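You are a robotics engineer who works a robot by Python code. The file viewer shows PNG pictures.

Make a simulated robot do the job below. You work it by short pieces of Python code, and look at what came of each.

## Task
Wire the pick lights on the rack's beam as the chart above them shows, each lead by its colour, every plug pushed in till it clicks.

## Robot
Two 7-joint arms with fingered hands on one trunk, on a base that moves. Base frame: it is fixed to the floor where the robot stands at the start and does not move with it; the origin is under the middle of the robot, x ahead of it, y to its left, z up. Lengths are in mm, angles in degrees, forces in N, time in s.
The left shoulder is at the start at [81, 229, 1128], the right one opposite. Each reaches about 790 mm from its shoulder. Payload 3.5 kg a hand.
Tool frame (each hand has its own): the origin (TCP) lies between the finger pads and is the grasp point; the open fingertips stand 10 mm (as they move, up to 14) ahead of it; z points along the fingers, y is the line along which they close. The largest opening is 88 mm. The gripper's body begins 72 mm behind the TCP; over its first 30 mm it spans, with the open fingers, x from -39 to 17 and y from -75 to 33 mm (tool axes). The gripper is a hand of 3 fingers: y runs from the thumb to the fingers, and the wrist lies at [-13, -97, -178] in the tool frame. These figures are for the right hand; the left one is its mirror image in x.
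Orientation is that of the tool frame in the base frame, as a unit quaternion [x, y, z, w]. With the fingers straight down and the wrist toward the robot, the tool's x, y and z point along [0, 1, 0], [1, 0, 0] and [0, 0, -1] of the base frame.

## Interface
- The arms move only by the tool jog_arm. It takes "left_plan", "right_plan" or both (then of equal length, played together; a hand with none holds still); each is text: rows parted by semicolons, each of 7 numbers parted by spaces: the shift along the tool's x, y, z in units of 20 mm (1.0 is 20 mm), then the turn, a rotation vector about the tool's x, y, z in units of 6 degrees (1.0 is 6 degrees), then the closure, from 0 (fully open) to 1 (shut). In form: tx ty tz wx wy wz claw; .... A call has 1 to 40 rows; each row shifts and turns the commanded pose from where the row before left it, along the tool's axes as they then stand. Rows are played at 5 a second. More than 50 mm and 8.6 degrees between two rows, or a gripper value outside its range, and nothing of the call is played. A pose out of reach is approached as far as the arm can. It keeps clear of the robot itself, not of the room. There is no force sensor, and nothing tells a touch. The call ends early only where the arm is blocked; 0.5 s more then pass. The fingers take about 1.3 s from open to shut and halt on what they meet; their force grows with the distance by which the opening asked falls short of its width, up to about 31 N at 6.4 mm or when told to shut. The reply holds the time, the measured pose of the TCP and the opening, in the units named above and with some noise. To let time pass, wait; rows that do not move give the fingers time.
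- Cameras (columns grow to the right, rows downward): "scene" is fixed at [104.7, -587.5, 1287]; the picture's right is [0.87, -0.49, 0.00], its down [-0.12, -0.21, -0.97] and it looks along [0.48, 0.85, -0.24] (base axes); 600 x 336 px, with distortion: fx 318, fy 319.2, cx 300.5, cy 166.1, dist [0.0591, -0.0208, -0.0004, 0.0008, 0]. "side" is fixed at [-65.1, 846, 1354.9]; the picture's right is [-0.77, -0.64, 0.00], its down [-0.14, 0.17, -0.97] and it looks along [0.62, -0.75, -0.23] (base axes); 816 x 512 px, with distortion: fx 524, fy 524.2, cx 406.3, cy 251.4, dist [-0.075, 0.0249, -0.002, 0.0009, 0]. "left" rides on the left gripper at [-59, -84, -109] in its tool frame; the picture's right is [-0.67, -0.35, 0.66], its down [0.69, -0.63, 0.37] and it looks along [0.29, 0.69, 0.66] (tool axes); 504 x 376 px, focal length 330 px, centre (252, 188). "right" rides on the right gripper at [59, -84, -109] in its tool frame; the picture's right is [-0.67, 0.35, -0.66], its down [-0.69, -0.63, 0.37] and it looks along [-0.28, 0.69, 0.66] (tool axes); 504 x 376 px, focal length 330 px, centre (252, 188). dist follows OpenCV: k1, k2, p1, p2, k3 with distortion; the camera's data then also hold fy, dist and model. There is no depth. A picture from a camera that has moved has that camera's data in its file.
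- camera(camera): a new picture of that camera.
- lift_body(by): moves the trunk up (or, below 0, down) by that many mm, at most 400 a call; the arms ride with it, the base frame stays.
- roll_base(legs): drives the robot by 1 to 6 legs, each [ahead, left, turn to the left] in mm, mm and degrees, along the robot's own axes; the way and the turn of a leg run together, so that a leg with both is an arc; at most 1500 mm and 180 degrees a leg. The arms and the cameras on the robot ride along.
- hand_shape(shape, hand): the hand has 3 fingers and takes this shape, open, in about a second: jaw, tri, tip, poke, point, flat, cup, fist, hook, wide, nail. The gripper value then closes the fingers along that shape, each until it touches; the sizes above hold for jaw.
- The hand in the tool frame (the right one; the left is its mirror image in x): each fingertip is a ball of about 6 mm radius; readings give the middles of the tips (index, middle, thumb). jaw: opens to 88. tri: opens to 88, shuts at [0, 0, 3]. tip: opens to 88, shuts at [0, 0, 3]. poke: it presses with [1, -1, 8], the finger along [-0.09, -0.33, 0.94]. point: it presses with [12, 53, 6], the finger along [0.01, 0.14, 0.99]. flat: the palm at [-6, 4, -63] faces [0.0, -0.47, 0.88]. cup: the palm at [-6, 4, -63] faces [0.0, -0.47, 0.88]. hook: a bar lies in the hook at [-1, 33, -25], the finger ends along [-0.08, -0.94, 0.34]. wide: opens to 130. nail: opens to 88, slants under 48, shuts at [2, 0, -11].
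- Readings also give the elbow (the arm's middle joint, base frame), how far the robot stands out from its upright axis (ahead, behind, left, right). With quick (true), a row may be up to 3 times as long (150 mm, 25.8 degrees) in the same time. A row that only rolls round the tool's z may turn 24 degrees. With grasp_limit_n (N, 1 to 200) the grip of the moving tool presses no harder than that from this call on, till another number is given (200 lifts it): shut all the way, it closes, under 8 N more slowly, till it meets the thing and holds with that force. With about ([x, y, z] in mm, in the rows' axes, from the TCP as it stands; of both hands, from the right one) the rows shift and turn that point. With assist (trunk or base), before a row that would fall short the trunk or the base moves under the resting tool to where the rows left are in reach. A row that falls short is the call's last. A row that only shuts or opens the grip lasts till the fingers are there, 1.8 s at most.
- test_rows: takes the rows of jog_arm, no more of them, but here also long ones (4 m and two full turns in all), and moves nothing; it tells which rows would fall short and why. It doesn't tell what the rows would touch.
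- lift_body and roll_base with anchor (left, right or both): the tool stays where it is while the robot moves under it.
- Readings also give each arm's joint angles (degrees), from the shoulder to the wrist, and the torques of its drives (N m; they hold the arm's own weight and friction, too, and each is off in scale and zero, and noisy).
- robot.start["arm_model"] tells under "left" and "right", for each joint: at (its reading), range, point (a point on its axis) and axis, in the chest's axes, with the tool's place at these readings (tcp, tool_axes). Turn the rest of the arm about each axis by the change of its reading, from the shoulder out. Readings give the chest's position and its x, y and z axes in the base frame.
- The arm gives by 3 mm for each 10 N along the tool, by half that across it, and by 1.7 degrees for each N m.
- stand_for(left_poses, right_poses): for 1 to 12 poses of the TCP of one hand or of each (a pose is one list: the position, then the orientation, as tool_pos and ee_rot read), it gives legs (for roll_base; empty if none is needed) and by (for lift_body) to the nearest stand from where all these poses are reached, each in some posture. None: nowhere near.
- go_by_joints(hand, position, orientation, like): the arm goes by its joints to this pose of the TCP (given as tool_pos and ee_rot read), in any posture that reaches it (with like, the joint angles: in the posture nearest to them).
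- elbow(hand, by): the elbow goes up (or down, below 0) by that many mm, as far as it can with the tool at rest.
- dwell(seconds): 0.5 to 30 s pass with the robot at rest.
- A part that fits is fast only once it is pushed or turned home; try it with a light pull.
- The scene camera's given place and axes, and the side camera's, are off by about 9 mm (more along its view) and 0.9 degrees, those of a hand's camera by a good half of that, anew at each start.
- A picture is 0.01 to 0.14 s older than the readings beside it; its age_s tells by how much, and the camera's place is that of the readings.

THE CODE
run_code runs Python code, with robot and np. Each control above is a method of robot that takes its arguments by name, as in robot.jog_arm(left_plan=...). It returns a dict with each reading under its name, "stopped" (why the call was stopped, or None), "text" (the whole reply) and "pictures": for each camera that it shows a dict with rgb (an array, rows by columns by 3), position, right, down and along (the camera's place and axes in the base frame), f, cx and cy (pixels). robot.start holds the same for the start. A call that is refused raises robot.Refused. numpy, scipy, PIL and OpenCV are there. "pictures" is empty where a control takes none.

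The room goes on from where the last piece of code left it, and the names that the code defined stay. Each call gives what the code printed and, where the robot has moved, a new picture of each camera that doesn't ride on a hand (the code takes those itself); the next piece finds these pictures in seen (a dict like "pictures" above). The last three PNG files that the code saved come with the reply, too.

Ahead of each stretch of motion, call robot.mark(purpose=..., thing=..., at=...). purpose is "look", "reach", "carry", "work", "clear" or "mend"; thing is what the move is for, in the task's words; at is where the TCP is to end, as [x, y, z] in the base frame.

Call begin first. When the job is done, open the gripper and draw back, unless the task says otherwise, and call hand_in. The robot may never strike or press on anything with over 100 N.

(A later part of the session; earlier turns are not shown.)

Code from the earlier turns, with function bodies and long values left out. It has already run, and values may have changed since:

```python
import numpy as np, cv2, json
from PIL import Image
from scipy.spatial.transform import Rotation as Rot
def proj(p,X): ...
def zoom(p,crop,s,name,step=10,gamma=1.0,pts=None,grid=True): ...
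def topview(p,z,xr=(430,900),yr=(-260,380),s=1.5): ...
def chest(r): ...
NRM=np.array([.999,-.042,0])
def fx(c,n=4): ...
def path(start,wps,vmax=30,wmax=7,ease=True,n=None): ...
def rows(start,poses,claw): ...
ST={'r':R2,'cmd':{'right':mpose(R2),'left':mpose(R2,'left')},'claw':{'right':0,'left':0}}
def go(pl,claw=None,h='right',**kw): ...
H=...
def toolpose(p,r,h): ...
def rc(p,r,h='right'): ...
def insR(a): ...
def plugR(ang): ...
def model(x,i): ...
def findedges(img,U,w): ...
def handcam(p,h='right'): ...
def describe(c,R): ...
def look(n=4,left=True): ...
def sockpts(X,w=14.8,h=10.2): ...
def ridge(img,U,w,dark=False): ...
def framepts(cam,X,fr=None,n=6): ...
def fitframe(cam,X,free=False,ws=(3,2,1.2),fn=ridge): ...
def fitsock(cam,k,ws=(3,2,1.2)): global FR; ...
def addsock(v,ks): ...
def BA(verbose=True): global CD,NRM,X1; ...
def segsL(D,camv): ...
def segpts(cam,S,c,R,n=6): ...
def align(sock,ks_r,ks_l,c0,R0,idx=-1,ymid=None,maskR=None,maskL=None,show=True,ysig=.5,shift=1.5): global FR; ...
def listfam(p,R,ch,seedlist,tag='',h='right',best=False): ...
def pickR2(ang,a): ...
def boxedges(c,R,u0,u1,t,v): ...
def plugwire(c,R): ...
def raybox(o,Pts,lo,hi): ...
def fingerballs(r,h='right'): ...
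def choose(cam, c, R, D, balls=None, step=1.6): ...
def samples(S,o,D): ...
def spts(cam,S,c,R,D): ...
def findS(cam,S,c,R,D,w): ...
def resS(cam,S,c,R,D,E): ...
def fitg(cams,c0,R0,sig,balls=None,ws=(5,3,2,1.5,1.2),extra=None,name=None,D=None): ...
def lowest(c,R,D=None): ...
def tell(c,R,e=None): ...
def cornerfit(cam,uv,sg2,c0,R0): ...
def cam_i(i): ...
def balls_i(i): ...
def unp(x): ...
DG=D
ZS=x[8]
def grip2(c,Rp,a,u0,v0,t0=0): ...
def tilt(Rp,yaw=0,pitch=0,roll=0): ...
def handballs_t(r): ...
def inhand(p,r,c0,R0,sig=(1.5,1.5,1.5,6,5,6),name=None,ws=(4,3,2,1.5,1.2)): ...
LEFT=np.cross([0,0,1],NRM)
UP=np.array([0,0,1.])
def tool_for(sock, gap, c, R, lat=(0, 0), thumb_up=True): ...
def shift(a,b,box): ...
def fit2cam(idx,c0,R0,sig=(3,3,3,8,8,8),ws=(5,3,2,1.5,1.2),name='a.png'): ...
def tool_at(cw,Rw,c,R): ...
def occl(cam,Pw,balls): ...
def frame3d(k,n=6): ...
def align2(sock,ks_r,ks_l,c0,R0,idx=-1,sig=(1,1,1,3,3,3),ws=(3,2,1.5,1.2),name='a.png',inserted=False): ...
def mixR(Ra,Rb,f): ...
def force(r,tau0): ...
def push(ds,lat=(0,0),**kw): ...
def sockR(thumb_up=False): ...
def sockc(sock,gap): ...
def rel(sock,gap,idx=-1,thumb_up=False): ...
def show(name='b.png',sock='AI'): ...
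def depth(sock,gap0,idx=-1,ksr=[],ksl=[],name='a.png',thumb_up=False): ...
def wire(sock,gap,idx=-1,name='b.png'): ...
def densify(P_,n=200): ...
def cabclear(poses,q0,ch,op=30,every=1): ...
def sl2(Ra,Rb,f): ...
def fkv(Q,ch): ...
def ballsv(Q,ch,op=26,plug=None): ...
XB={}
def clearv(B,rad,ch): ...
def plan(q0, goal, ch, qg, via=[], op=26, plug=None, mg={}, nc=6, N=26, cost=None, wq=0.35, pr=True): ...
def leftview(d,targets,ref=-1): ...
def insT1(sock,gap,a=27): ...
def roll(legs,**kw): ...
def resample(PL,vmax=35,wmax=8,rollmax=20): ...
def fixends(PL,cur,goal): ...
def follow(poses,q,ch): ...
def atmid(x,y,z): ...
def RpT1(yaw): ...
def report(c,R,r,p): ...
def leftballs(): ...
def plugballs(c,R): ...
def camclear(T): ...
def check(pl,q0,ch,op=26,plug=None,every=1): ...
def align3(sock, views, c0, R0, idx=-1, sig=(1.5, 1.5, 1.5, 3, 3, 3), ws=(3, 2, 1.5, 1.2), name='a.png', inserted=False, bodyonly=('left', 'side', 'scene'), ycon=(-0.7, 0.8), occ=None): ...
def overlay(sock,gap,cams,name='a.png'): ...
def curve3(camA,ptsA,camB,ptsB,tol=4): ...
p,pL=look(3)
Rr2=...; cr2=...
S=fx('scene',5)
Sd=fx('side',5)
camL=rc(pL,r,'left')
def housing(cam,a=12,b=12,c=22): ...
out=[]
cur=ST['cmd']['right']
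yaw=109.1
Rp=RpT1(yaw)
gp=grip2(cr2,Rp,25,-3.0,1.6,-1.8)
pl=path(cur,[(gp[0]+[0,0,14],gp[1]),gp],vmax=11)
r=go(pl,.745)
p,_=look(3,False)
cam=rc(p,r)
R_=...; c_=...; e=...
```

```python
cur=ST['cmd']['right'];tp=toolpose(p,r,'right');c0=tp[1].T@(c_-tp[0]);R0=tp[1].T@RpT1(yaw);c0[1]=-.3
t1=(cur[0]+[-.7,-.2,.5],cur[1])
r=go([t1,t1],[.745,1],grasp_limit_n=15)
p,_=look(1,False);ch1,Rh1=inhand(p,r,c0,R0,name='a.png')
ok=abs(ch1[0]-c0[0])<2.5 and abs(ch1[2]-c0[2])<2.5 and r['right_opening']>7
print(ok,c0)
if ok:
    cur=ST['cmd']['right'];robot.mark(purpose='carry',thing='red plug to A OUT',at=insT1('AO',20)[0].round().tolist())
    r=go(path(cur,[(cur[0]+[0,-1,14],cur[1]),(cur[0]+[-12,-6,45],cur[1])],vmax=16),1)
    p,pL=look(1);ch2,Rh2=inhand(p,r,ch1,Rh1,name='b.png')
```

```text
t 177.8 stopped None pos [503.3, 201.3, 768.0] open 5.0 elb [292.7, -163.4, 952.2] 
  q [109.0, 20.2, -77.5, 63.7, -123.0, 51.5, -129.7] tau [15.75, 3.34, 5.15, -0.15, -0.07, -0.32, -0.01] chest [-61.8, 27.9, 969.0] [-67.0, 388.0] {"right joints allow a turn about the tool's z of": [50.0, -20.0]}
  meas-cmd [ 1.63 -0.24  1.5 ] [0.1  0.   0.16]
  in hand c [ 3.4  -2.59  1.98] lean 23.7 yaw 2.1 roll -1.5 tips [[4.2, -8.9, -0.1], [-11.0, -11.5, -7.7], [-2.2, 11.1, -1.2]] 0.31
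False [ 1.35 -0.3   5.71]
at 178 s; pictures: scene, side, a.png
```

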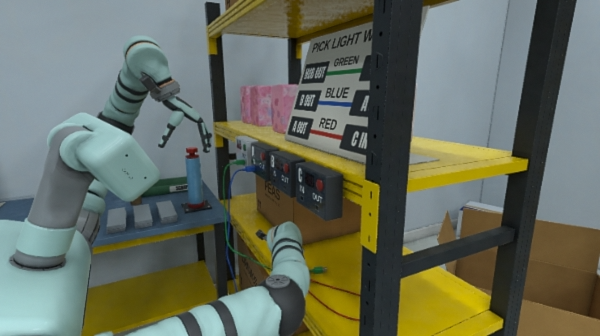

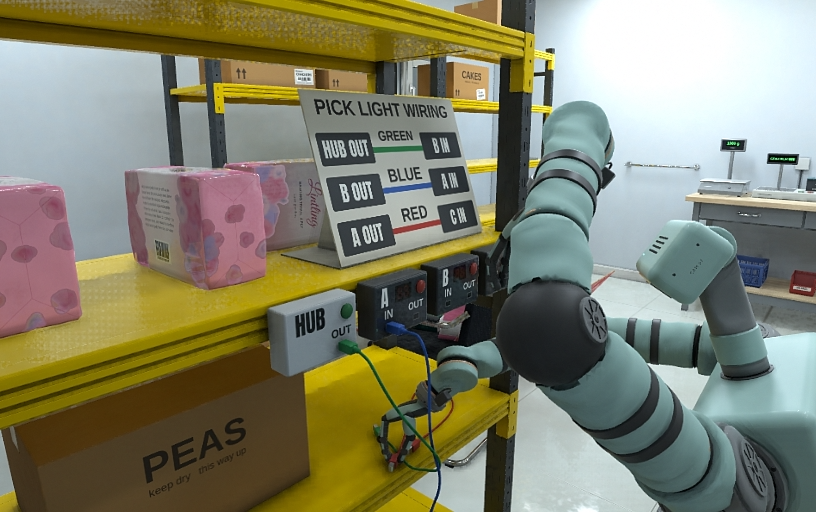

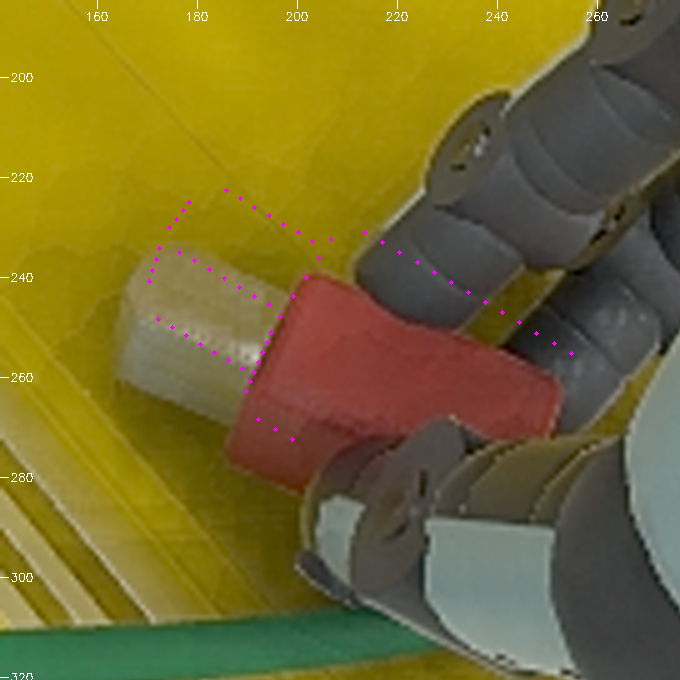

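```python
print(r['right_fingertips'],r['right_opening'])
p,pL=look(2);r=ST['r'];cam=rc(p,r)
c2_,R2_,e=fitg([cam],c_+np.array([-3,-.5,0]),R_,np.array([3,3,1,5,5,5]),balls=balls_i(-1),ws=(5,3,2,1.5,1.2),name='a.png',extra=lambda c,R:[(lowest(c,R)-ZS)/.8]);tell(c2_,R2_,e);report(c2_,R2_,r,p)
tp=toolpose(p,r,'right');print(tp[1].T@(c2_-tp[0]))
Image.fromarray(np.hstack([zoom(p,(155,190,285,320),6,None,step=20,gamma=.6,pts=proj(handcam(p),np.array(r['right_fingertips']))),zoom(fx('side',4),(372,425,424,477),15,None,gamma=.7)])).save('b.png')
```

```text
[[7.0, 6.5, 3.4], [-10.0, 8.7, 4.2], [1.2, -13.7, 2.6]] 5.0
  c [497.48 205.01 761.91] yaw 115.1 pitch 1.0 roll 1.1 low 753.9 0.27127084564246284
  tips [[2.1, 10.2, 5.3], [-13.2, 10.7, -2.3], [-1.5, -10.5, 4.1]]
[ 1.91 -3.36  7.18]
at 178 s; pictures: a.png, b.png
```

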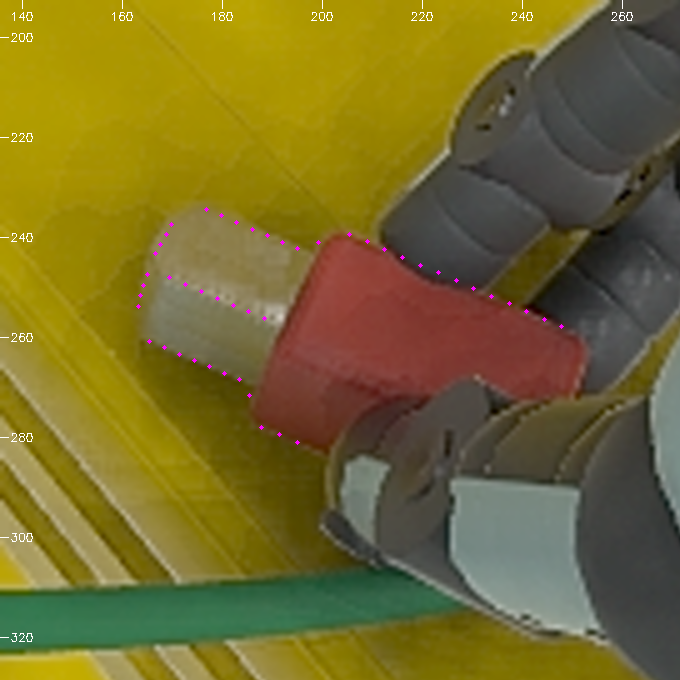

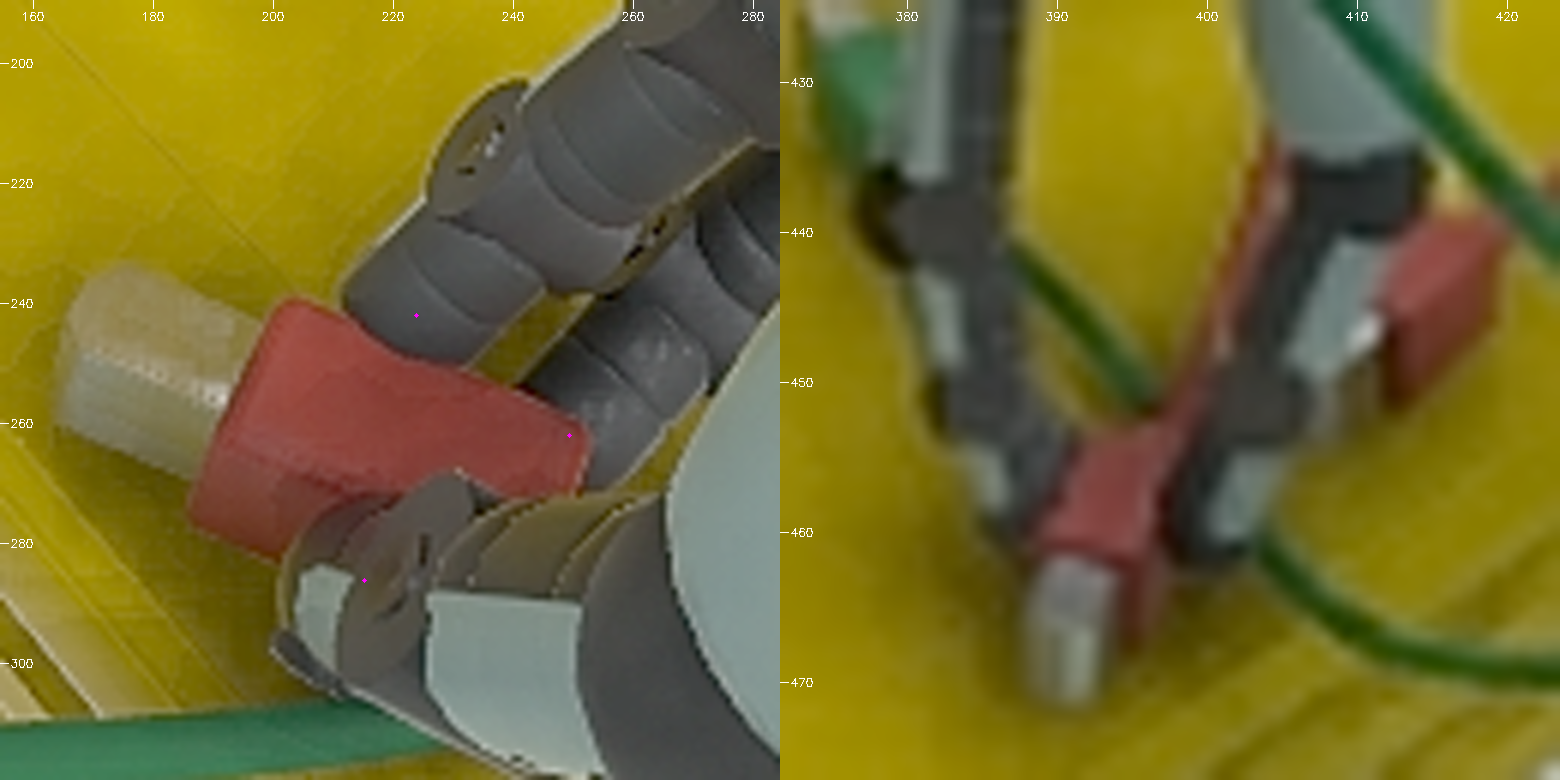

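```python
ch1,Rh1=inhand(p,r,tp[1].T@(c2_-tp[0]),tp[1].T@R2_@np.diag([1,-1,1]),name=None)
cur=ST['cmd']['right'];robot.mark(purpose='carry',thing='red plug to A OUT',at=insT1('AO',20)[0].round().tolist())
r=go(path(cur,[(cur[0]+[0,-1,12],cur[1]),(cur[0]+[-3,-4,40],cur[1])],vmax=12),1)
p,pL=look(1);ch2,Rh2=inhand(p,r,ch1,Rh1,name='b.png');print(r['right_fingertips'])
Image.fromarray(np.hstack([zoom(H[-2][0],(155,190,285,320),6,None,step=20,gamma=.6),zoom(p,(155,190,285,320),6,None,step=20,gamma=.6)])).save('a.png')
```

```text
in hand c [ 2.03 -3.04  7.83] lean 23.3 yaw -6.3 roll -0.7 tips [[1.7, -9.9, 5.9], [-13.7, -10.3, -1.5], [-1.6, 10.9, 4.6]] 0.25
t 179.1 stopped None pos [499.9, 196.5, 807.2] open 5.1 elb [296.5, -171.6, 977.5] 
  q [112.7, 23.0, -76.7, 66.9, -121.0, 55.1, -130.3] tau [15.98, 3.43, 5.68, -0.42, -0.02, -0.34, -0.01] chest [-61.8, 27.9, 969.0] [-67.0, 388.0] {"right joints allow a turn about the tool's z of": [50.0, -20.0]}
  meas-cmd [ 1.23 -1.04  0.7 ] [0.1  0.   0.16]
  in hand c [ 1.42 -2.57  8.26] lean 21.8 yaw -6.0 roll 2.3 tips [[1.9, -10.0, 5.9], [-13.2, -9.9, -0.1], [-2.3, 10.8, 3.7]] 0.35
[[6.2, 7.4, 4.3], [-10.0, 8.7, 4.2], [-0.2, -12.9, 3.2]]
at 179 s; pictures: scene, side, b.png, a.png
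```

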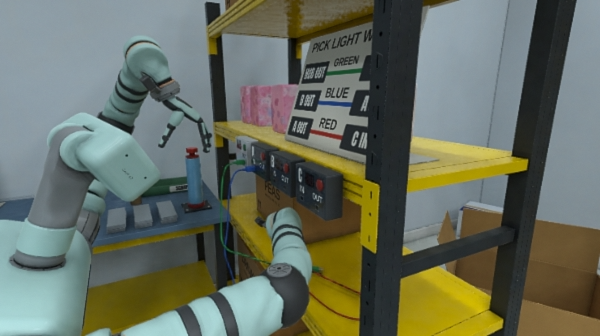

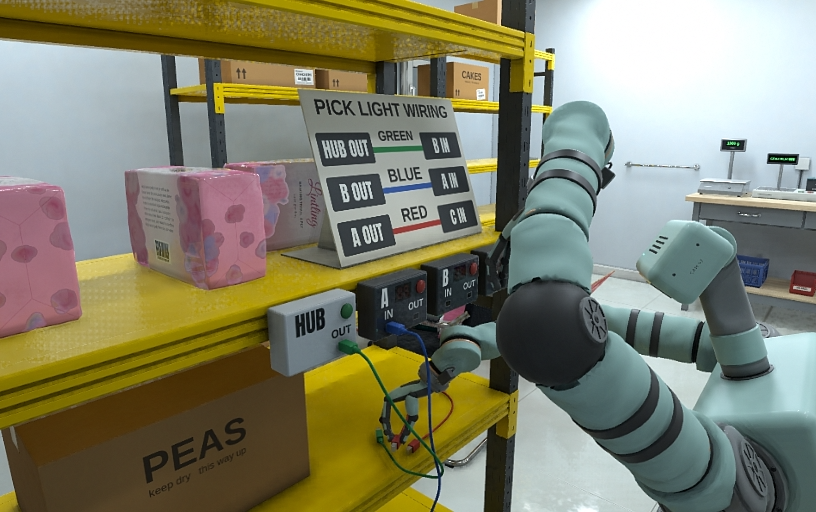

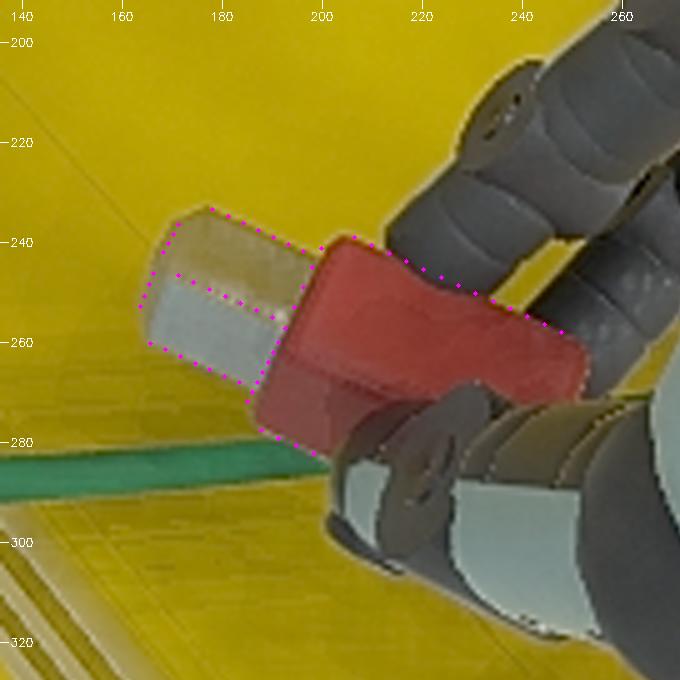

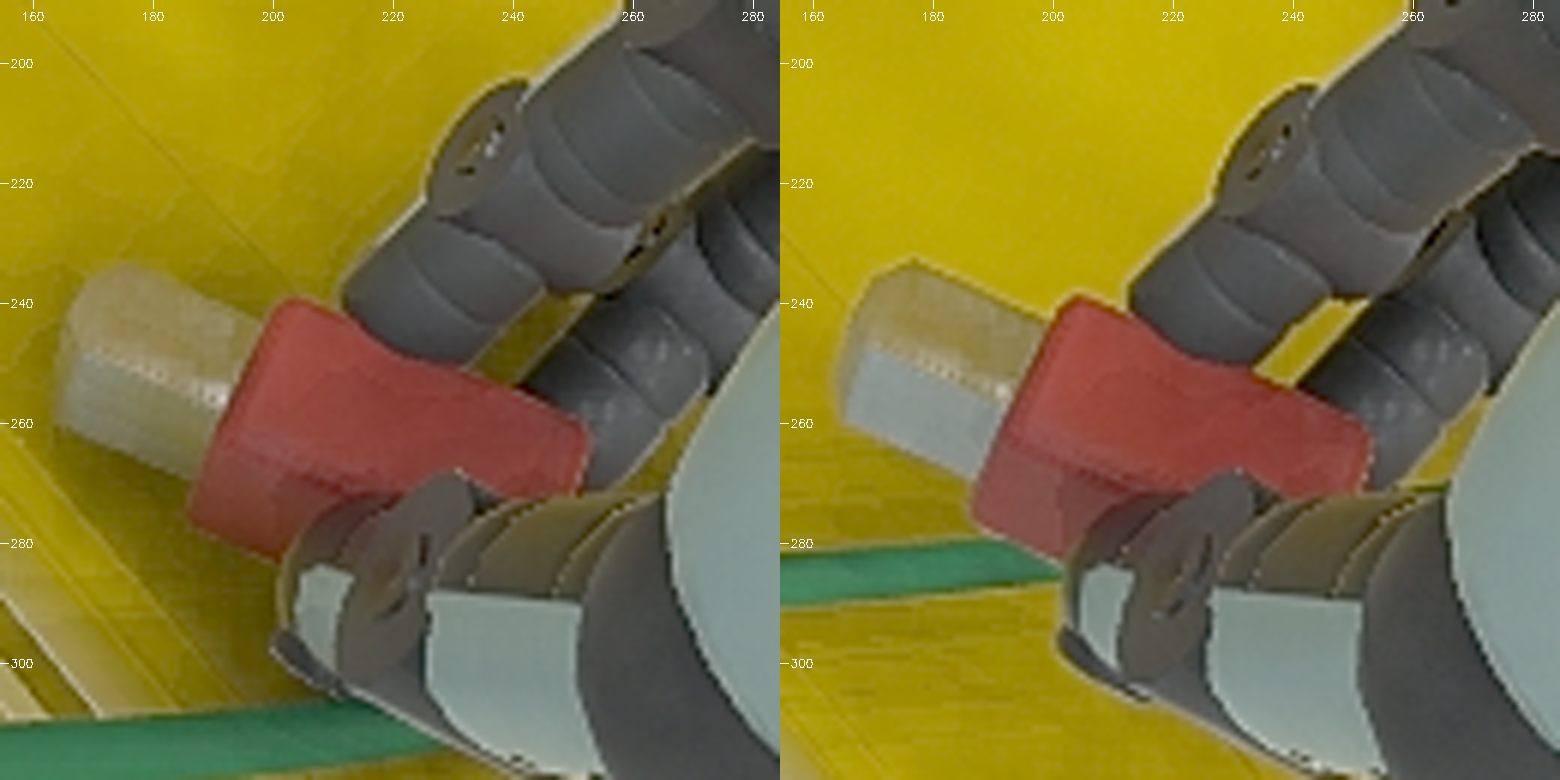

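```python
r=ST['r'];cur=ST['cmd']['right'];ch=chest(r);q0=r['right_joint angles'];XB['left']=leftballs()
Rm=mixR(Rh1,Rh2,.7);cm=ch1*.4+ch2*.6;PB=plugballs(cm,Rm)
for g in (22,-12.3):
    T=tool_for('AO',g,cm,Rm);print(g,T[0].round(1),T[1][:,2].round(2),T[1][:,1].round(2),camclear(T))
goal=tool_for('AO',22,cm,Rm)
Q,PL=plan(q0,goal,ch,[125,30,-55,94,-125,80,10],via=[[108,29,-55,99,-144,85,-50]],op=10,plug=PB,mg={'units':38,'lower':35,'blue':30,'green':25,'post':60},nc=6)
pl=resample(fixends(PL,cur,goal),vmax=30,wmax=7);print(len(pl))
print(robot.test_rows(right_plan=rows(cur,pl,1))['text'])
```

```text
22 [ 385.5  210.1 1063.3] [ 0.41  0.91 -0.06] [-0.11 -0.02 -0.99] (32.0, array([ 403.,   88., 1148.]))
-12.3 [ 419.8  208.6 1063.3] [ 0.41  0.91 -0.06] [-0.11 -0.02 -0.99] (12.4, array([ 437.,   87., 1148.]))
0 [499. 195. 810.] z [-0.14  0.4  -0.91] y [0.94 0.33 0.  ] [ 113.   23.  -77.   67. -121.   55. -130.] elb [ 300. -172.  975.] [('units', 34), ('green', 36)]
2 [480. 201. 818.] z [-0.14  0.52 -0.84] y [ 0.98  0.21 -0.04] [ 111.   26.  -75.   75. -128.   55. -113.] elb [ 301. -188.  970.] [('green', 37), ('units', 38)]
4 [461. 205. 832.] z [-0.15  0.62 -0.77] y [ 0.99  0.1  -0.11] [ 110.   27.  -73.   81. -133.   59.  -99.] elb [ 302. -197.  970.] [('units', 38), ('green', 42)]
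6 [444. 208. 850.] z [-0.14  0.7  -0.7 ] y [ 0.98 -0.01 -0.21] [ 110.   28.  -71.   86. -136.   64.  -87.] elb [ 302. -202.  973.] [('units', 39), ('green', 47)]
8 [428. 211. 870.] z [-0.12  0.77 -0.63] y [ 0.94 -0.11 -0.31] [ 111.   29.  -69.   91. -139.   69.  -76.] elb [ 302. -205.  976.] [('units', 43), ('green', 57)]
10 [413. 213. 893.] z [-0.09  0.83 -0.54] y [ 0.89 -0.18 -0.42] [ 111.   29.  -66.   94. -140.   74.  -65.] elb [ 302. -206.  980.] [('units', 39), ('green', 71)]
12 [401. 214. 915.] z [-0.04  0.89 -0.46] y [ 0.81 -0.24 -0.54] [ 111.   29.  -62.   97. -140.   78.  -56.] elb [ 302. -206.  983.] [('units', 38), ('blue', 67)]
14 [391. 215. 938.] z [ 0.01  0.93 -0.37] y [ 0.7  -0.27 -0.66] [ 111.   29.  -59.   98. -141.   82.  -47.] elb [ 302. -204.  985.] [('units', 38), ('blue', 59)]
16 [382. 215. 961.] z [ 0.08  0.95 -0.29] y [ 0.59 -0.29 -0.76] [ 112.   28.  -56.  100. -141.   86.  -37.] elb [ 301. -200.  989.] [('units', 39), ('blue', 54)]
18 [375. 215. 984.] z [ 0.16  0.96 -0.22] y [ 0.46 -0.27 -0.85] [ 113.   27.  -52.  100. -141.   90.  -28.] elb [ 301. -196.  993.] [('units', 39), ('blue', 50)]
20 [ 372.  214. 1007.] z [ 0.24  0.96 -0.16] y [ 0.31 -0.23 -0.92] [ 113.   26.  -49.  100. -140.   93.  -19.] elb [ 301. -190.  996.] [('units', 35), ('blue', 49)]
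22 [ 375.  213. 1030.] z [ 0.32  0.94 -0.11] y [ 0.15 -0.16 -0.98] [ 114.   25.  -44.   97. -138.   94.  -12.] elb [ 300. -185.  998.] [('units', 25), ('blue', 50)]
24 [ 382.  211. 1052.] z [ 0.38  0.92 -0.08] y [-0.02 -0.07 -1.  ] [ 114.   24.  -40.   93. -136.   96.   -6.] elb [ 300. -178. 1000.] [('units', 12), ('upper', 47)]
cost 1033 len 304 turn 137 [ 114.   23.  -38.   91. -135.   96.   -2.] {'units': 7, 'upper': 42, 'lower': 39, 'green': 36}
21
every row is in reach
right fingertips at the last pose, as now bent (base frame): [[393.0, 210.0, 1056.0], [379.0, 217.0, 1056.0], [390.0, 212.0, 1077.0]]
at 179 s; pictures: scene, side
```

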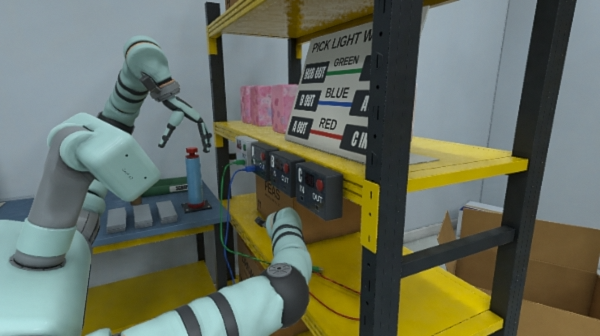

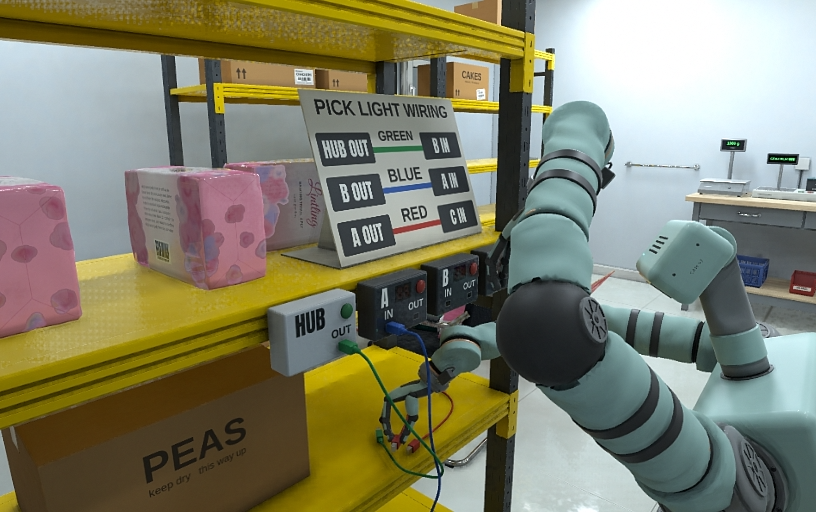

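```python
def tool_for2(sock,gap,c,R,lat=(0,0),thumb_up=True,roll=0,yaw=0,pitch=0):
    p_,R_=tool_for(sock,gap,c,R,lat,thumb_up);tip=p_+R_@(c+R[:,0]*(DG[0]/2+DG[6]))
    D_=Rot.from_rotvec(np.radians(-NRM*roll+UP*yaw-LEFT*pitch)).as_matrix();return tip+D_@(p_-tip),D_@R_
goal=tool_for2('AO',20,cm,Rm,roll=2);print(camclear(tool_for2('AO',-12.3,cm,Rm,roll=2)))
pl=resample(fixends(PL,cur,goal),vmax=30,wmax=7)
r=go(pl,1)
p,pL=look(1);Sd=fx('side',2)
ch3,Rh3=inhand(p,r,cm,Rm)
t,ch3,Rh3=align3('AO',{'right':(None,['AO']),'left':(None,['AO']),'side':(Sd,['AO'])},ch3,Rh3,ws=(3,2,1.5,1.2),ycon=(-2.6,.8))
```

```text
(16.8, array([ 437.,   90., 1153.]))
t 183.7 stopped None pos [388.4, 209.8, 1066.0] open 4.3 elb [292.8, -167.1, 1006.2] 
  q [115.0, 21.8, -36.6, 89.2, -136.3, 100.1, -5.3] tau [13.46, 2.93, 5.18, 0.61, -0.22, -0.52, -0.01] chest [-62.3, 27.8, 970.5] [-67.0, 388.0] {"right joints allow a turn about the tool's z of": [120.0, -90.0]}
  meas-cmd [ 0.88 -0.13  2.41] [-0.13  0.17 -0.29]
  in hand c [ 1.39 -2.78  7.87] lean 22.5 yaw -7.0 roll 2.4 tips [[2.4, -9.7, 6.4], [-12.5, -10.3, -0.5], [-2.1, 10.8, 3.2]] 0.28
  in hand c [ 1.11 -2.52  8.07] lean 22.1 yaw -7.4 roll 1.9
  tip to socket: gap 20.46 left -0.21 up 1.15 | nose left -0.24 up 1.19 deg, roll 1.58 dx [-0.29  0.15 -0.98] [0.31 0.12 0.25] [-0.09  0.09  0.    0.  ] rms 0.47
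at 187 s; pictures: scene, side, a.png
```

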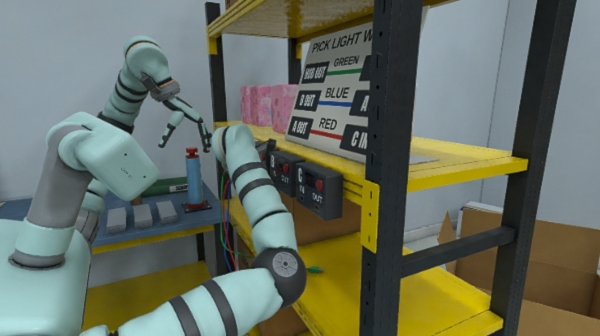

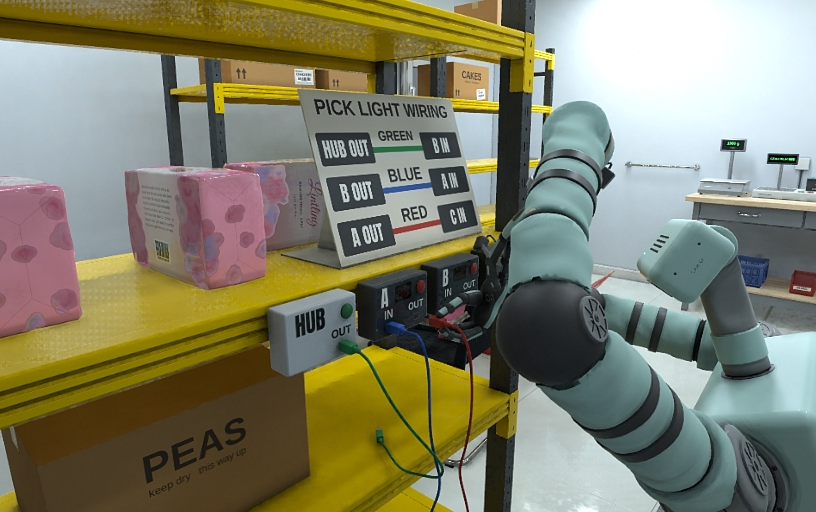

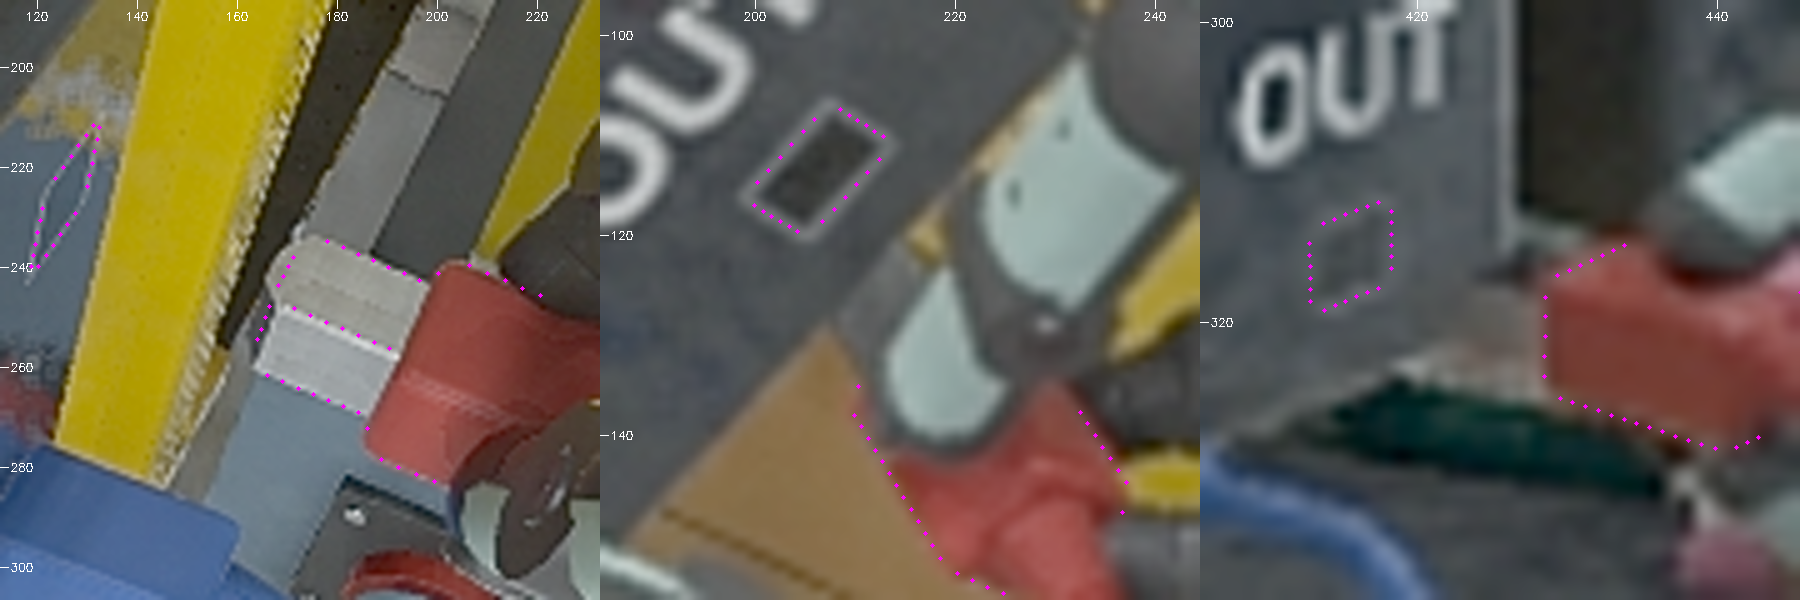

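```python
ST['cmd']['right']=t
T=tool_for2('AO',3.5,ch3,Rh3,roll=1.5,pitch=-.7)
robot.mark(purpose='work',thing='red plug into A OUT',at=tool_for('AO',-12.3,ch3,Rh3)[0].round().tolist())
r=go(path(t,[T],n=3),1)
p,pL=look(1);Sd=fx('side',2)
t,ch4,Rh4=align3('AO',{'right':(None,['AO']),'left':(None,['AO']),'side':(Sd,['AO'])},ch3,Rh3,sig=(1,1,1,2,2,2),ws=(2.5,1.5,1.2),ycon=(-2.6,.8))
tau0=np.array(r['right_joint torques']);print(camclear(tool_for2('AO',-12.3,ch4,Rh4,roll=1.5)))
```

```text
t 188.2 stopped None pos [405.9, 209.1, 1064.1] open 5.2 elb [291.3, -166.3, 1008.2] 
  q [115.2, 21.5, -36.2, 84.8, -134.3, 99.4, -8.2] tau [14.15, 4.09, 4.84, 0.81, -0.18, -0.45, 0.04] chest [-62.1, 27.8, 970.5] [-67.0, 388.0] {"right joints allow a turn about the tool's z of": [120.0, -90.0]}
  meas-cmd [ 1.4   0.07 -0.15] [-0.05 -0.22 -0.11]
  in hand c [ 1.22 -2.39  7.96] lean 22.8 yaw -5.2 roll 2.9
  tip to socket: gap 2.00 left -0.12 up -1.68 | nose left 0.49 up -2.80 deg, roll 0.45 dx [1.05 0.25 0.11] [0.37 0.07 0.2 ] [-0.52  0.12  0.    0.  ] rms 0.75
(19.8, array([ 435.,   91., 1156.]))
at 190 s; pictures: scene, side, a.png
```

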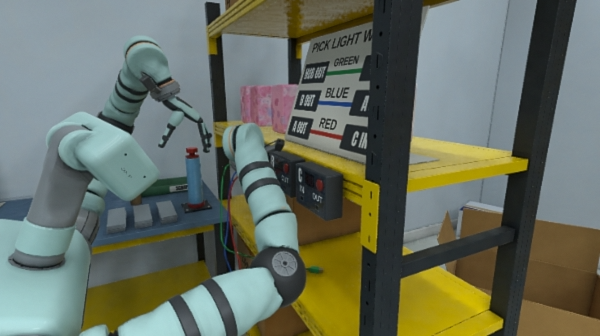

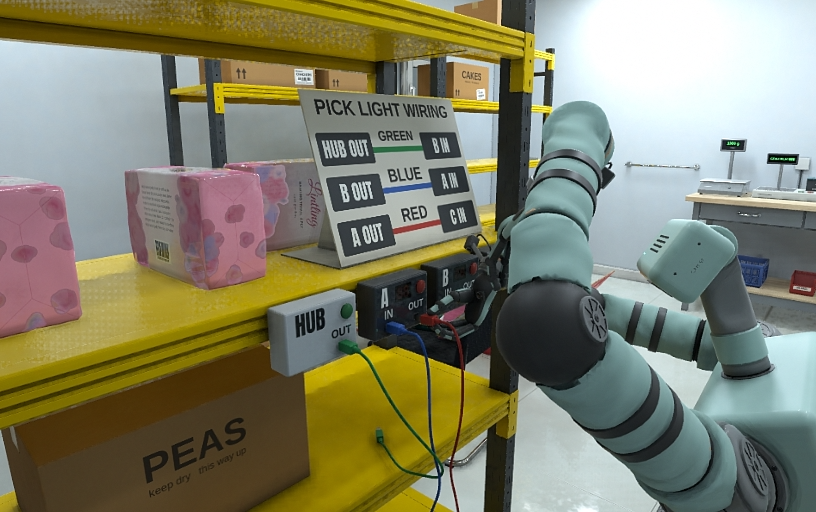

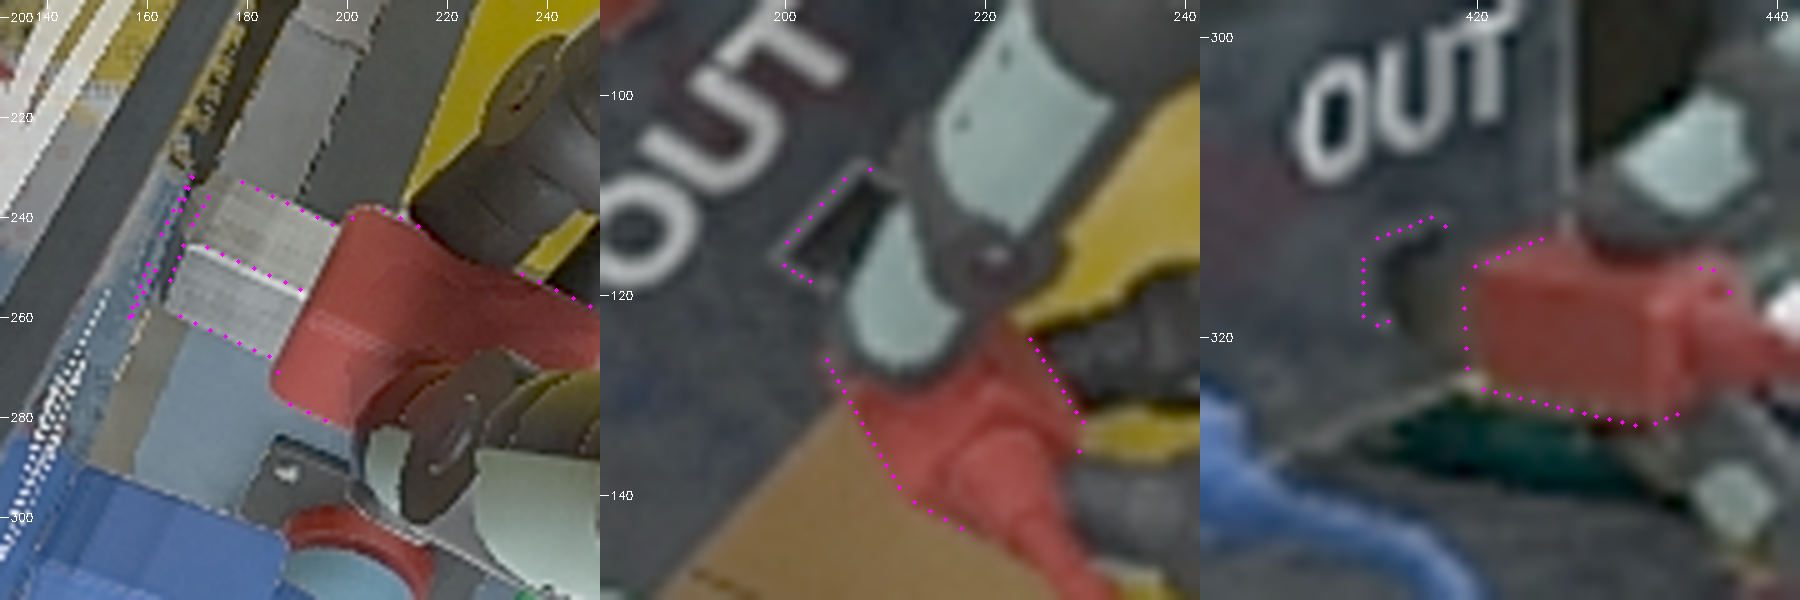

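```python
for k in range(2):
    p,pL=look(1);Sd=fx('side',1)
    t,ch4,Rh4=align3('AO',{'right':(None,['AO']),'left':(None,['AO']),'side':(Sd,[])},ch3,mixR(Rh3,Rh4,.5),sig=(1,1,1,2,2,2),ws=(2.5,1.5,1.2),ycon=(-2.6,.8))
```

```text
in hand c [ 1.47 -2.45  8.51] lean 23.7 yaw -3.1 roll 2.9
  tip to socket: gap 2.02 left 0.46 up -4.04 | nose left 1.23 up -4.97 deg, roll 0.36 dx [ 0.82  0.12 -1.33] [ 0.28 -0.03  0.22] [-0.13 -0.64  0.    0.  ] rms 0.86
  in hand c [ 1.58 -2.44  8.57] lean 23.9 yaw -2.9 roll 3.1
  tip to socket: gap 1.90 left 0.55 up -3.93 | nose left 1.39 up -5.12 deg, roll 0.08 dx [ 0.83  0.13 -1.13] [ 0.3  -0.01  0.22] [-0.15 -0.47  0.    0.  ] rms 0.81
at 190 s; pictures: a.png
```

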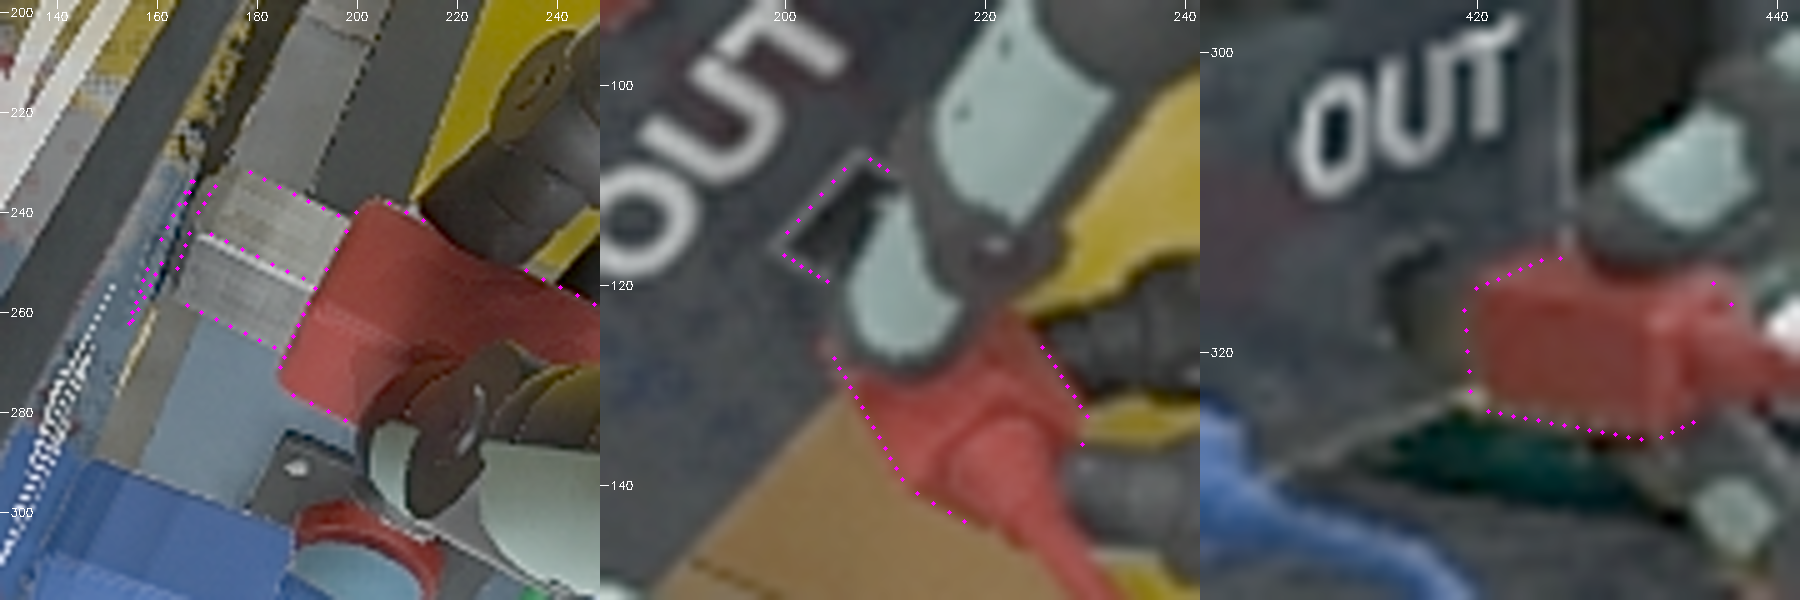

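```python
p,pL=look(4);Sd=fx('side',6)
t,ch4,Rh4=align3('AO',{'right':(None,[]),'left':(None,['AO']),'side':(Sd,[])},ch4-np.array([.3,.3,.6]),Rh4,sig=(2,2,2,3,3,3),ws=(3,2,1.5,1.2),ycon=(-2.6,2))
Image.fromarray(np.hstack([zoom(H[i][0],(155,205,275,305),5,None,step=20,gamma=.6) for i in (-5,-4,-1)])).save('b.png')
print(shift(H[-2][0],H[-1][0],(190,232,215,262)))
Image.fromarray(np.hstack([zoom(pL,(190,95,240,150),14,None,gamma=.6),zoom(Sd,(408,300,448,335),22,None,gamma=.6)])).save('c.png')
```

```text
in hand c [ 1.61 -2.5   8.44] lean 24.4 yaw -2.7 roll 3.1
  tip to socket: gap 2.38 left 0.66 up -3.05 | nose left 1.88 up -5.36 deg, roll 0.10 dx [ 0.38  0.18 -0.23] [0.37 0.08 0.21] [-0.32 -0.01  0.    0.  ] rms 0.45
[ 0.02 -0.02]
at 190 s; pictures: a.png, b.png, c.png
```

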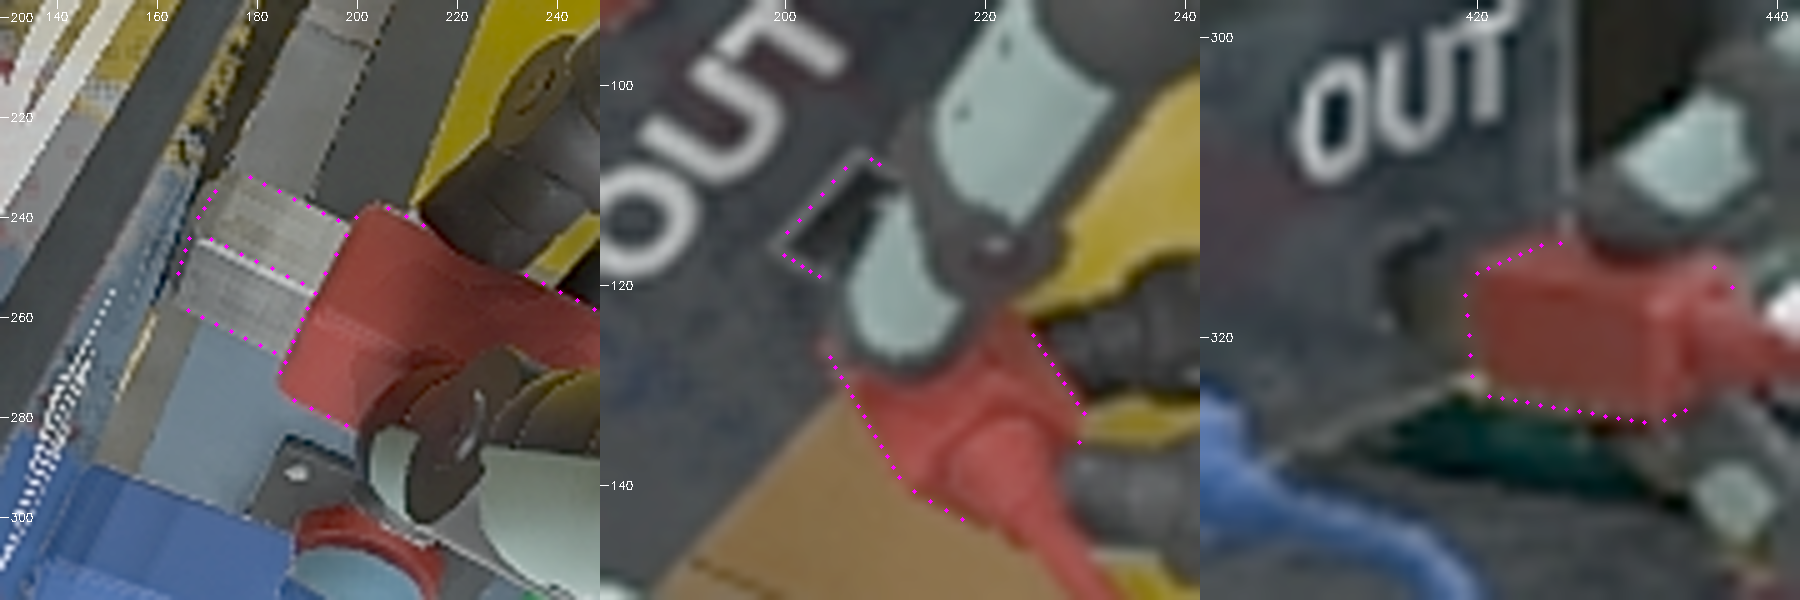

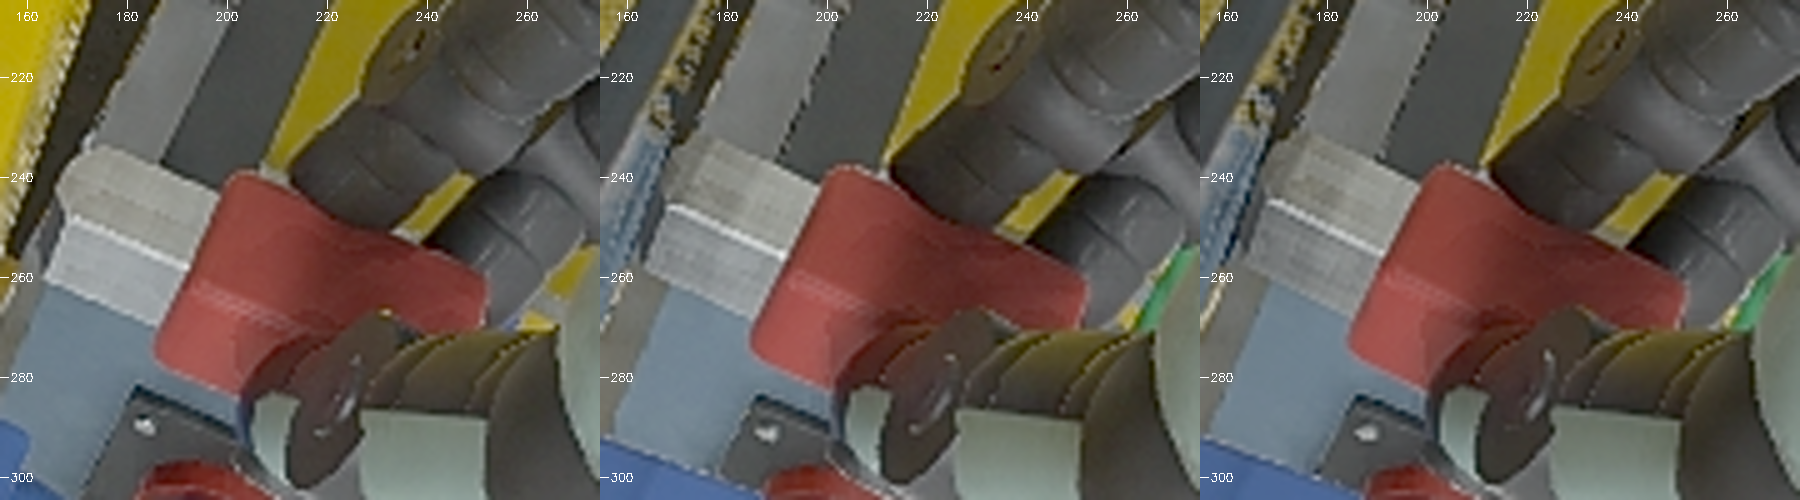

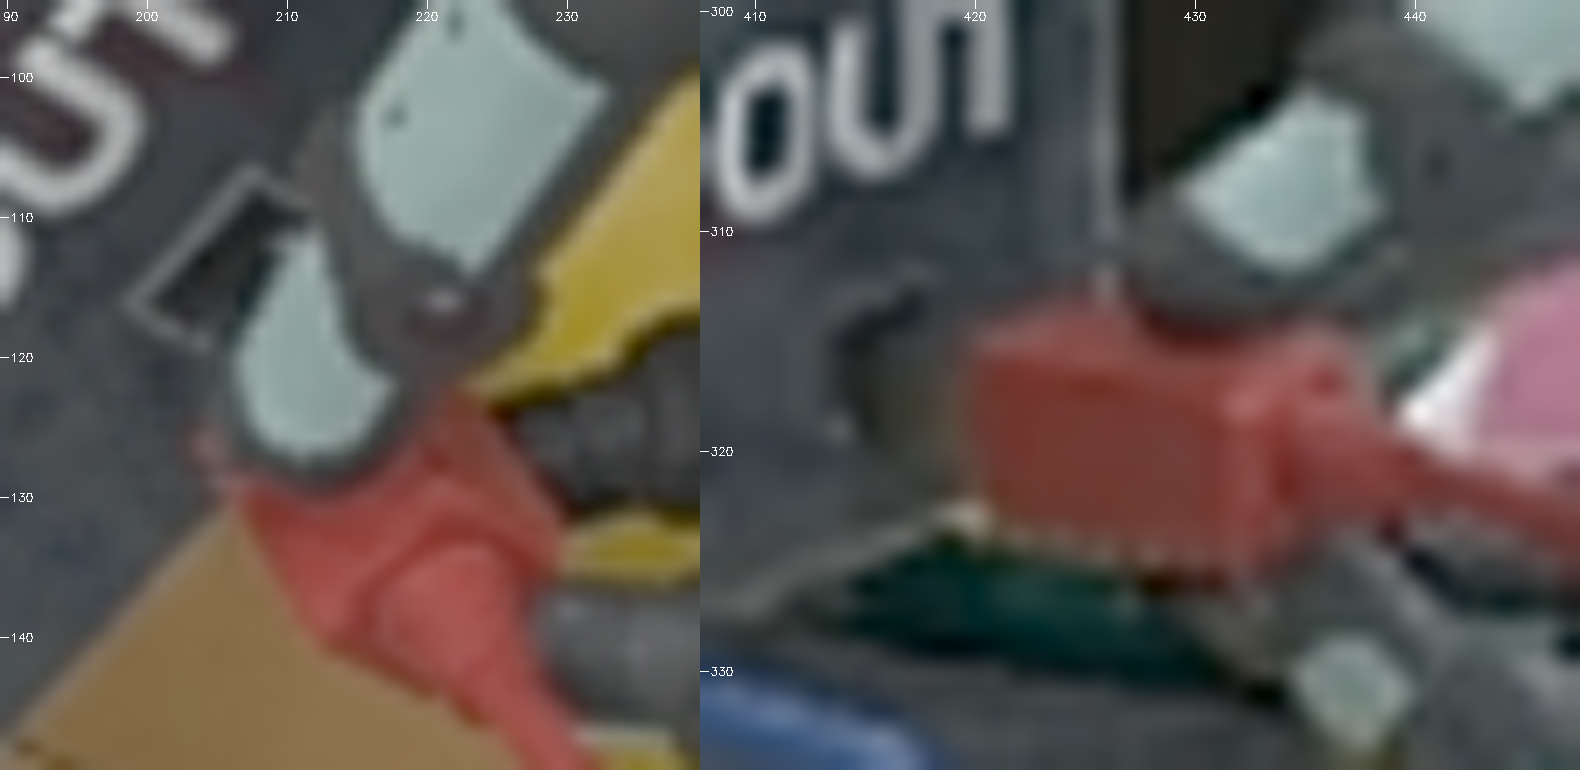

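```python
ST['cmd']['right']=t
pl=[tool_for2('AO',g,ch4,Rh4,lat=(0,.3),roll=.5) for g in (2.4,1.2,-1,-3)]
print(camclear(tool_for2('AO',-12.3,ch4,Rh4,roll=.5)))
r=go(pl,1)
print(force(r,tau0),r['right_fingertips'])
p,pL=look(1);Sd=fx('side',1)
t5,ch5,Rh5=align3('AO',{'right':(None,[]),'left':(None,['AO']),'side':(Sd,[])},ch4,Rh4,sig=(1.5,1.5,1.5,3,3,3),ws=(3,2,1.5,1.2),ycon=(-2.6,2),inserted=True)
```

```text
(19.2, array([ 427.,   90., 1155.]))
t 190.8 stopped None pos [410.5, 208.1, 1064.6] open 4.5 elb [292.5, -167.3, 1006.8] 
  q [115.1, 21.7, -37.2, 87.0, -138.8, 98.7, -7.9] tau [15.21, 4.79, 5.86, 0.2, -0.54, -0.72, -0.03] chest [-60.8, 28.8, 969.6] [-67.0, 388.0] {"right joints allow a turn about the tool's z of": [120.0, -80.0]}
  meas-cmd [ 0.2  -0.71  0.7 ] [0.   0.19 0.5 ]
[ 0.77 -0.54  2.27] [[6.3, 7.1, 3.9], [-9.4, 7.9, 3.5], [0.0, -12.7, 3.3]]
  in hand c [ 1.44 -2.34  8.32] lean 24.9 yaw -2.0 roll -0.5
  tip to socket: gap -2.64 left 0.67 up -0.10 | nose left 1.04 up -0.78 deg, roll 4.05 dx [ 0.25 -0.03 -0.25] [0.4 0.2 0.3] [-0.14  0.03  0.    0.  ] rms 0.45
at 191 s; pictures: scene, side, a.png
```

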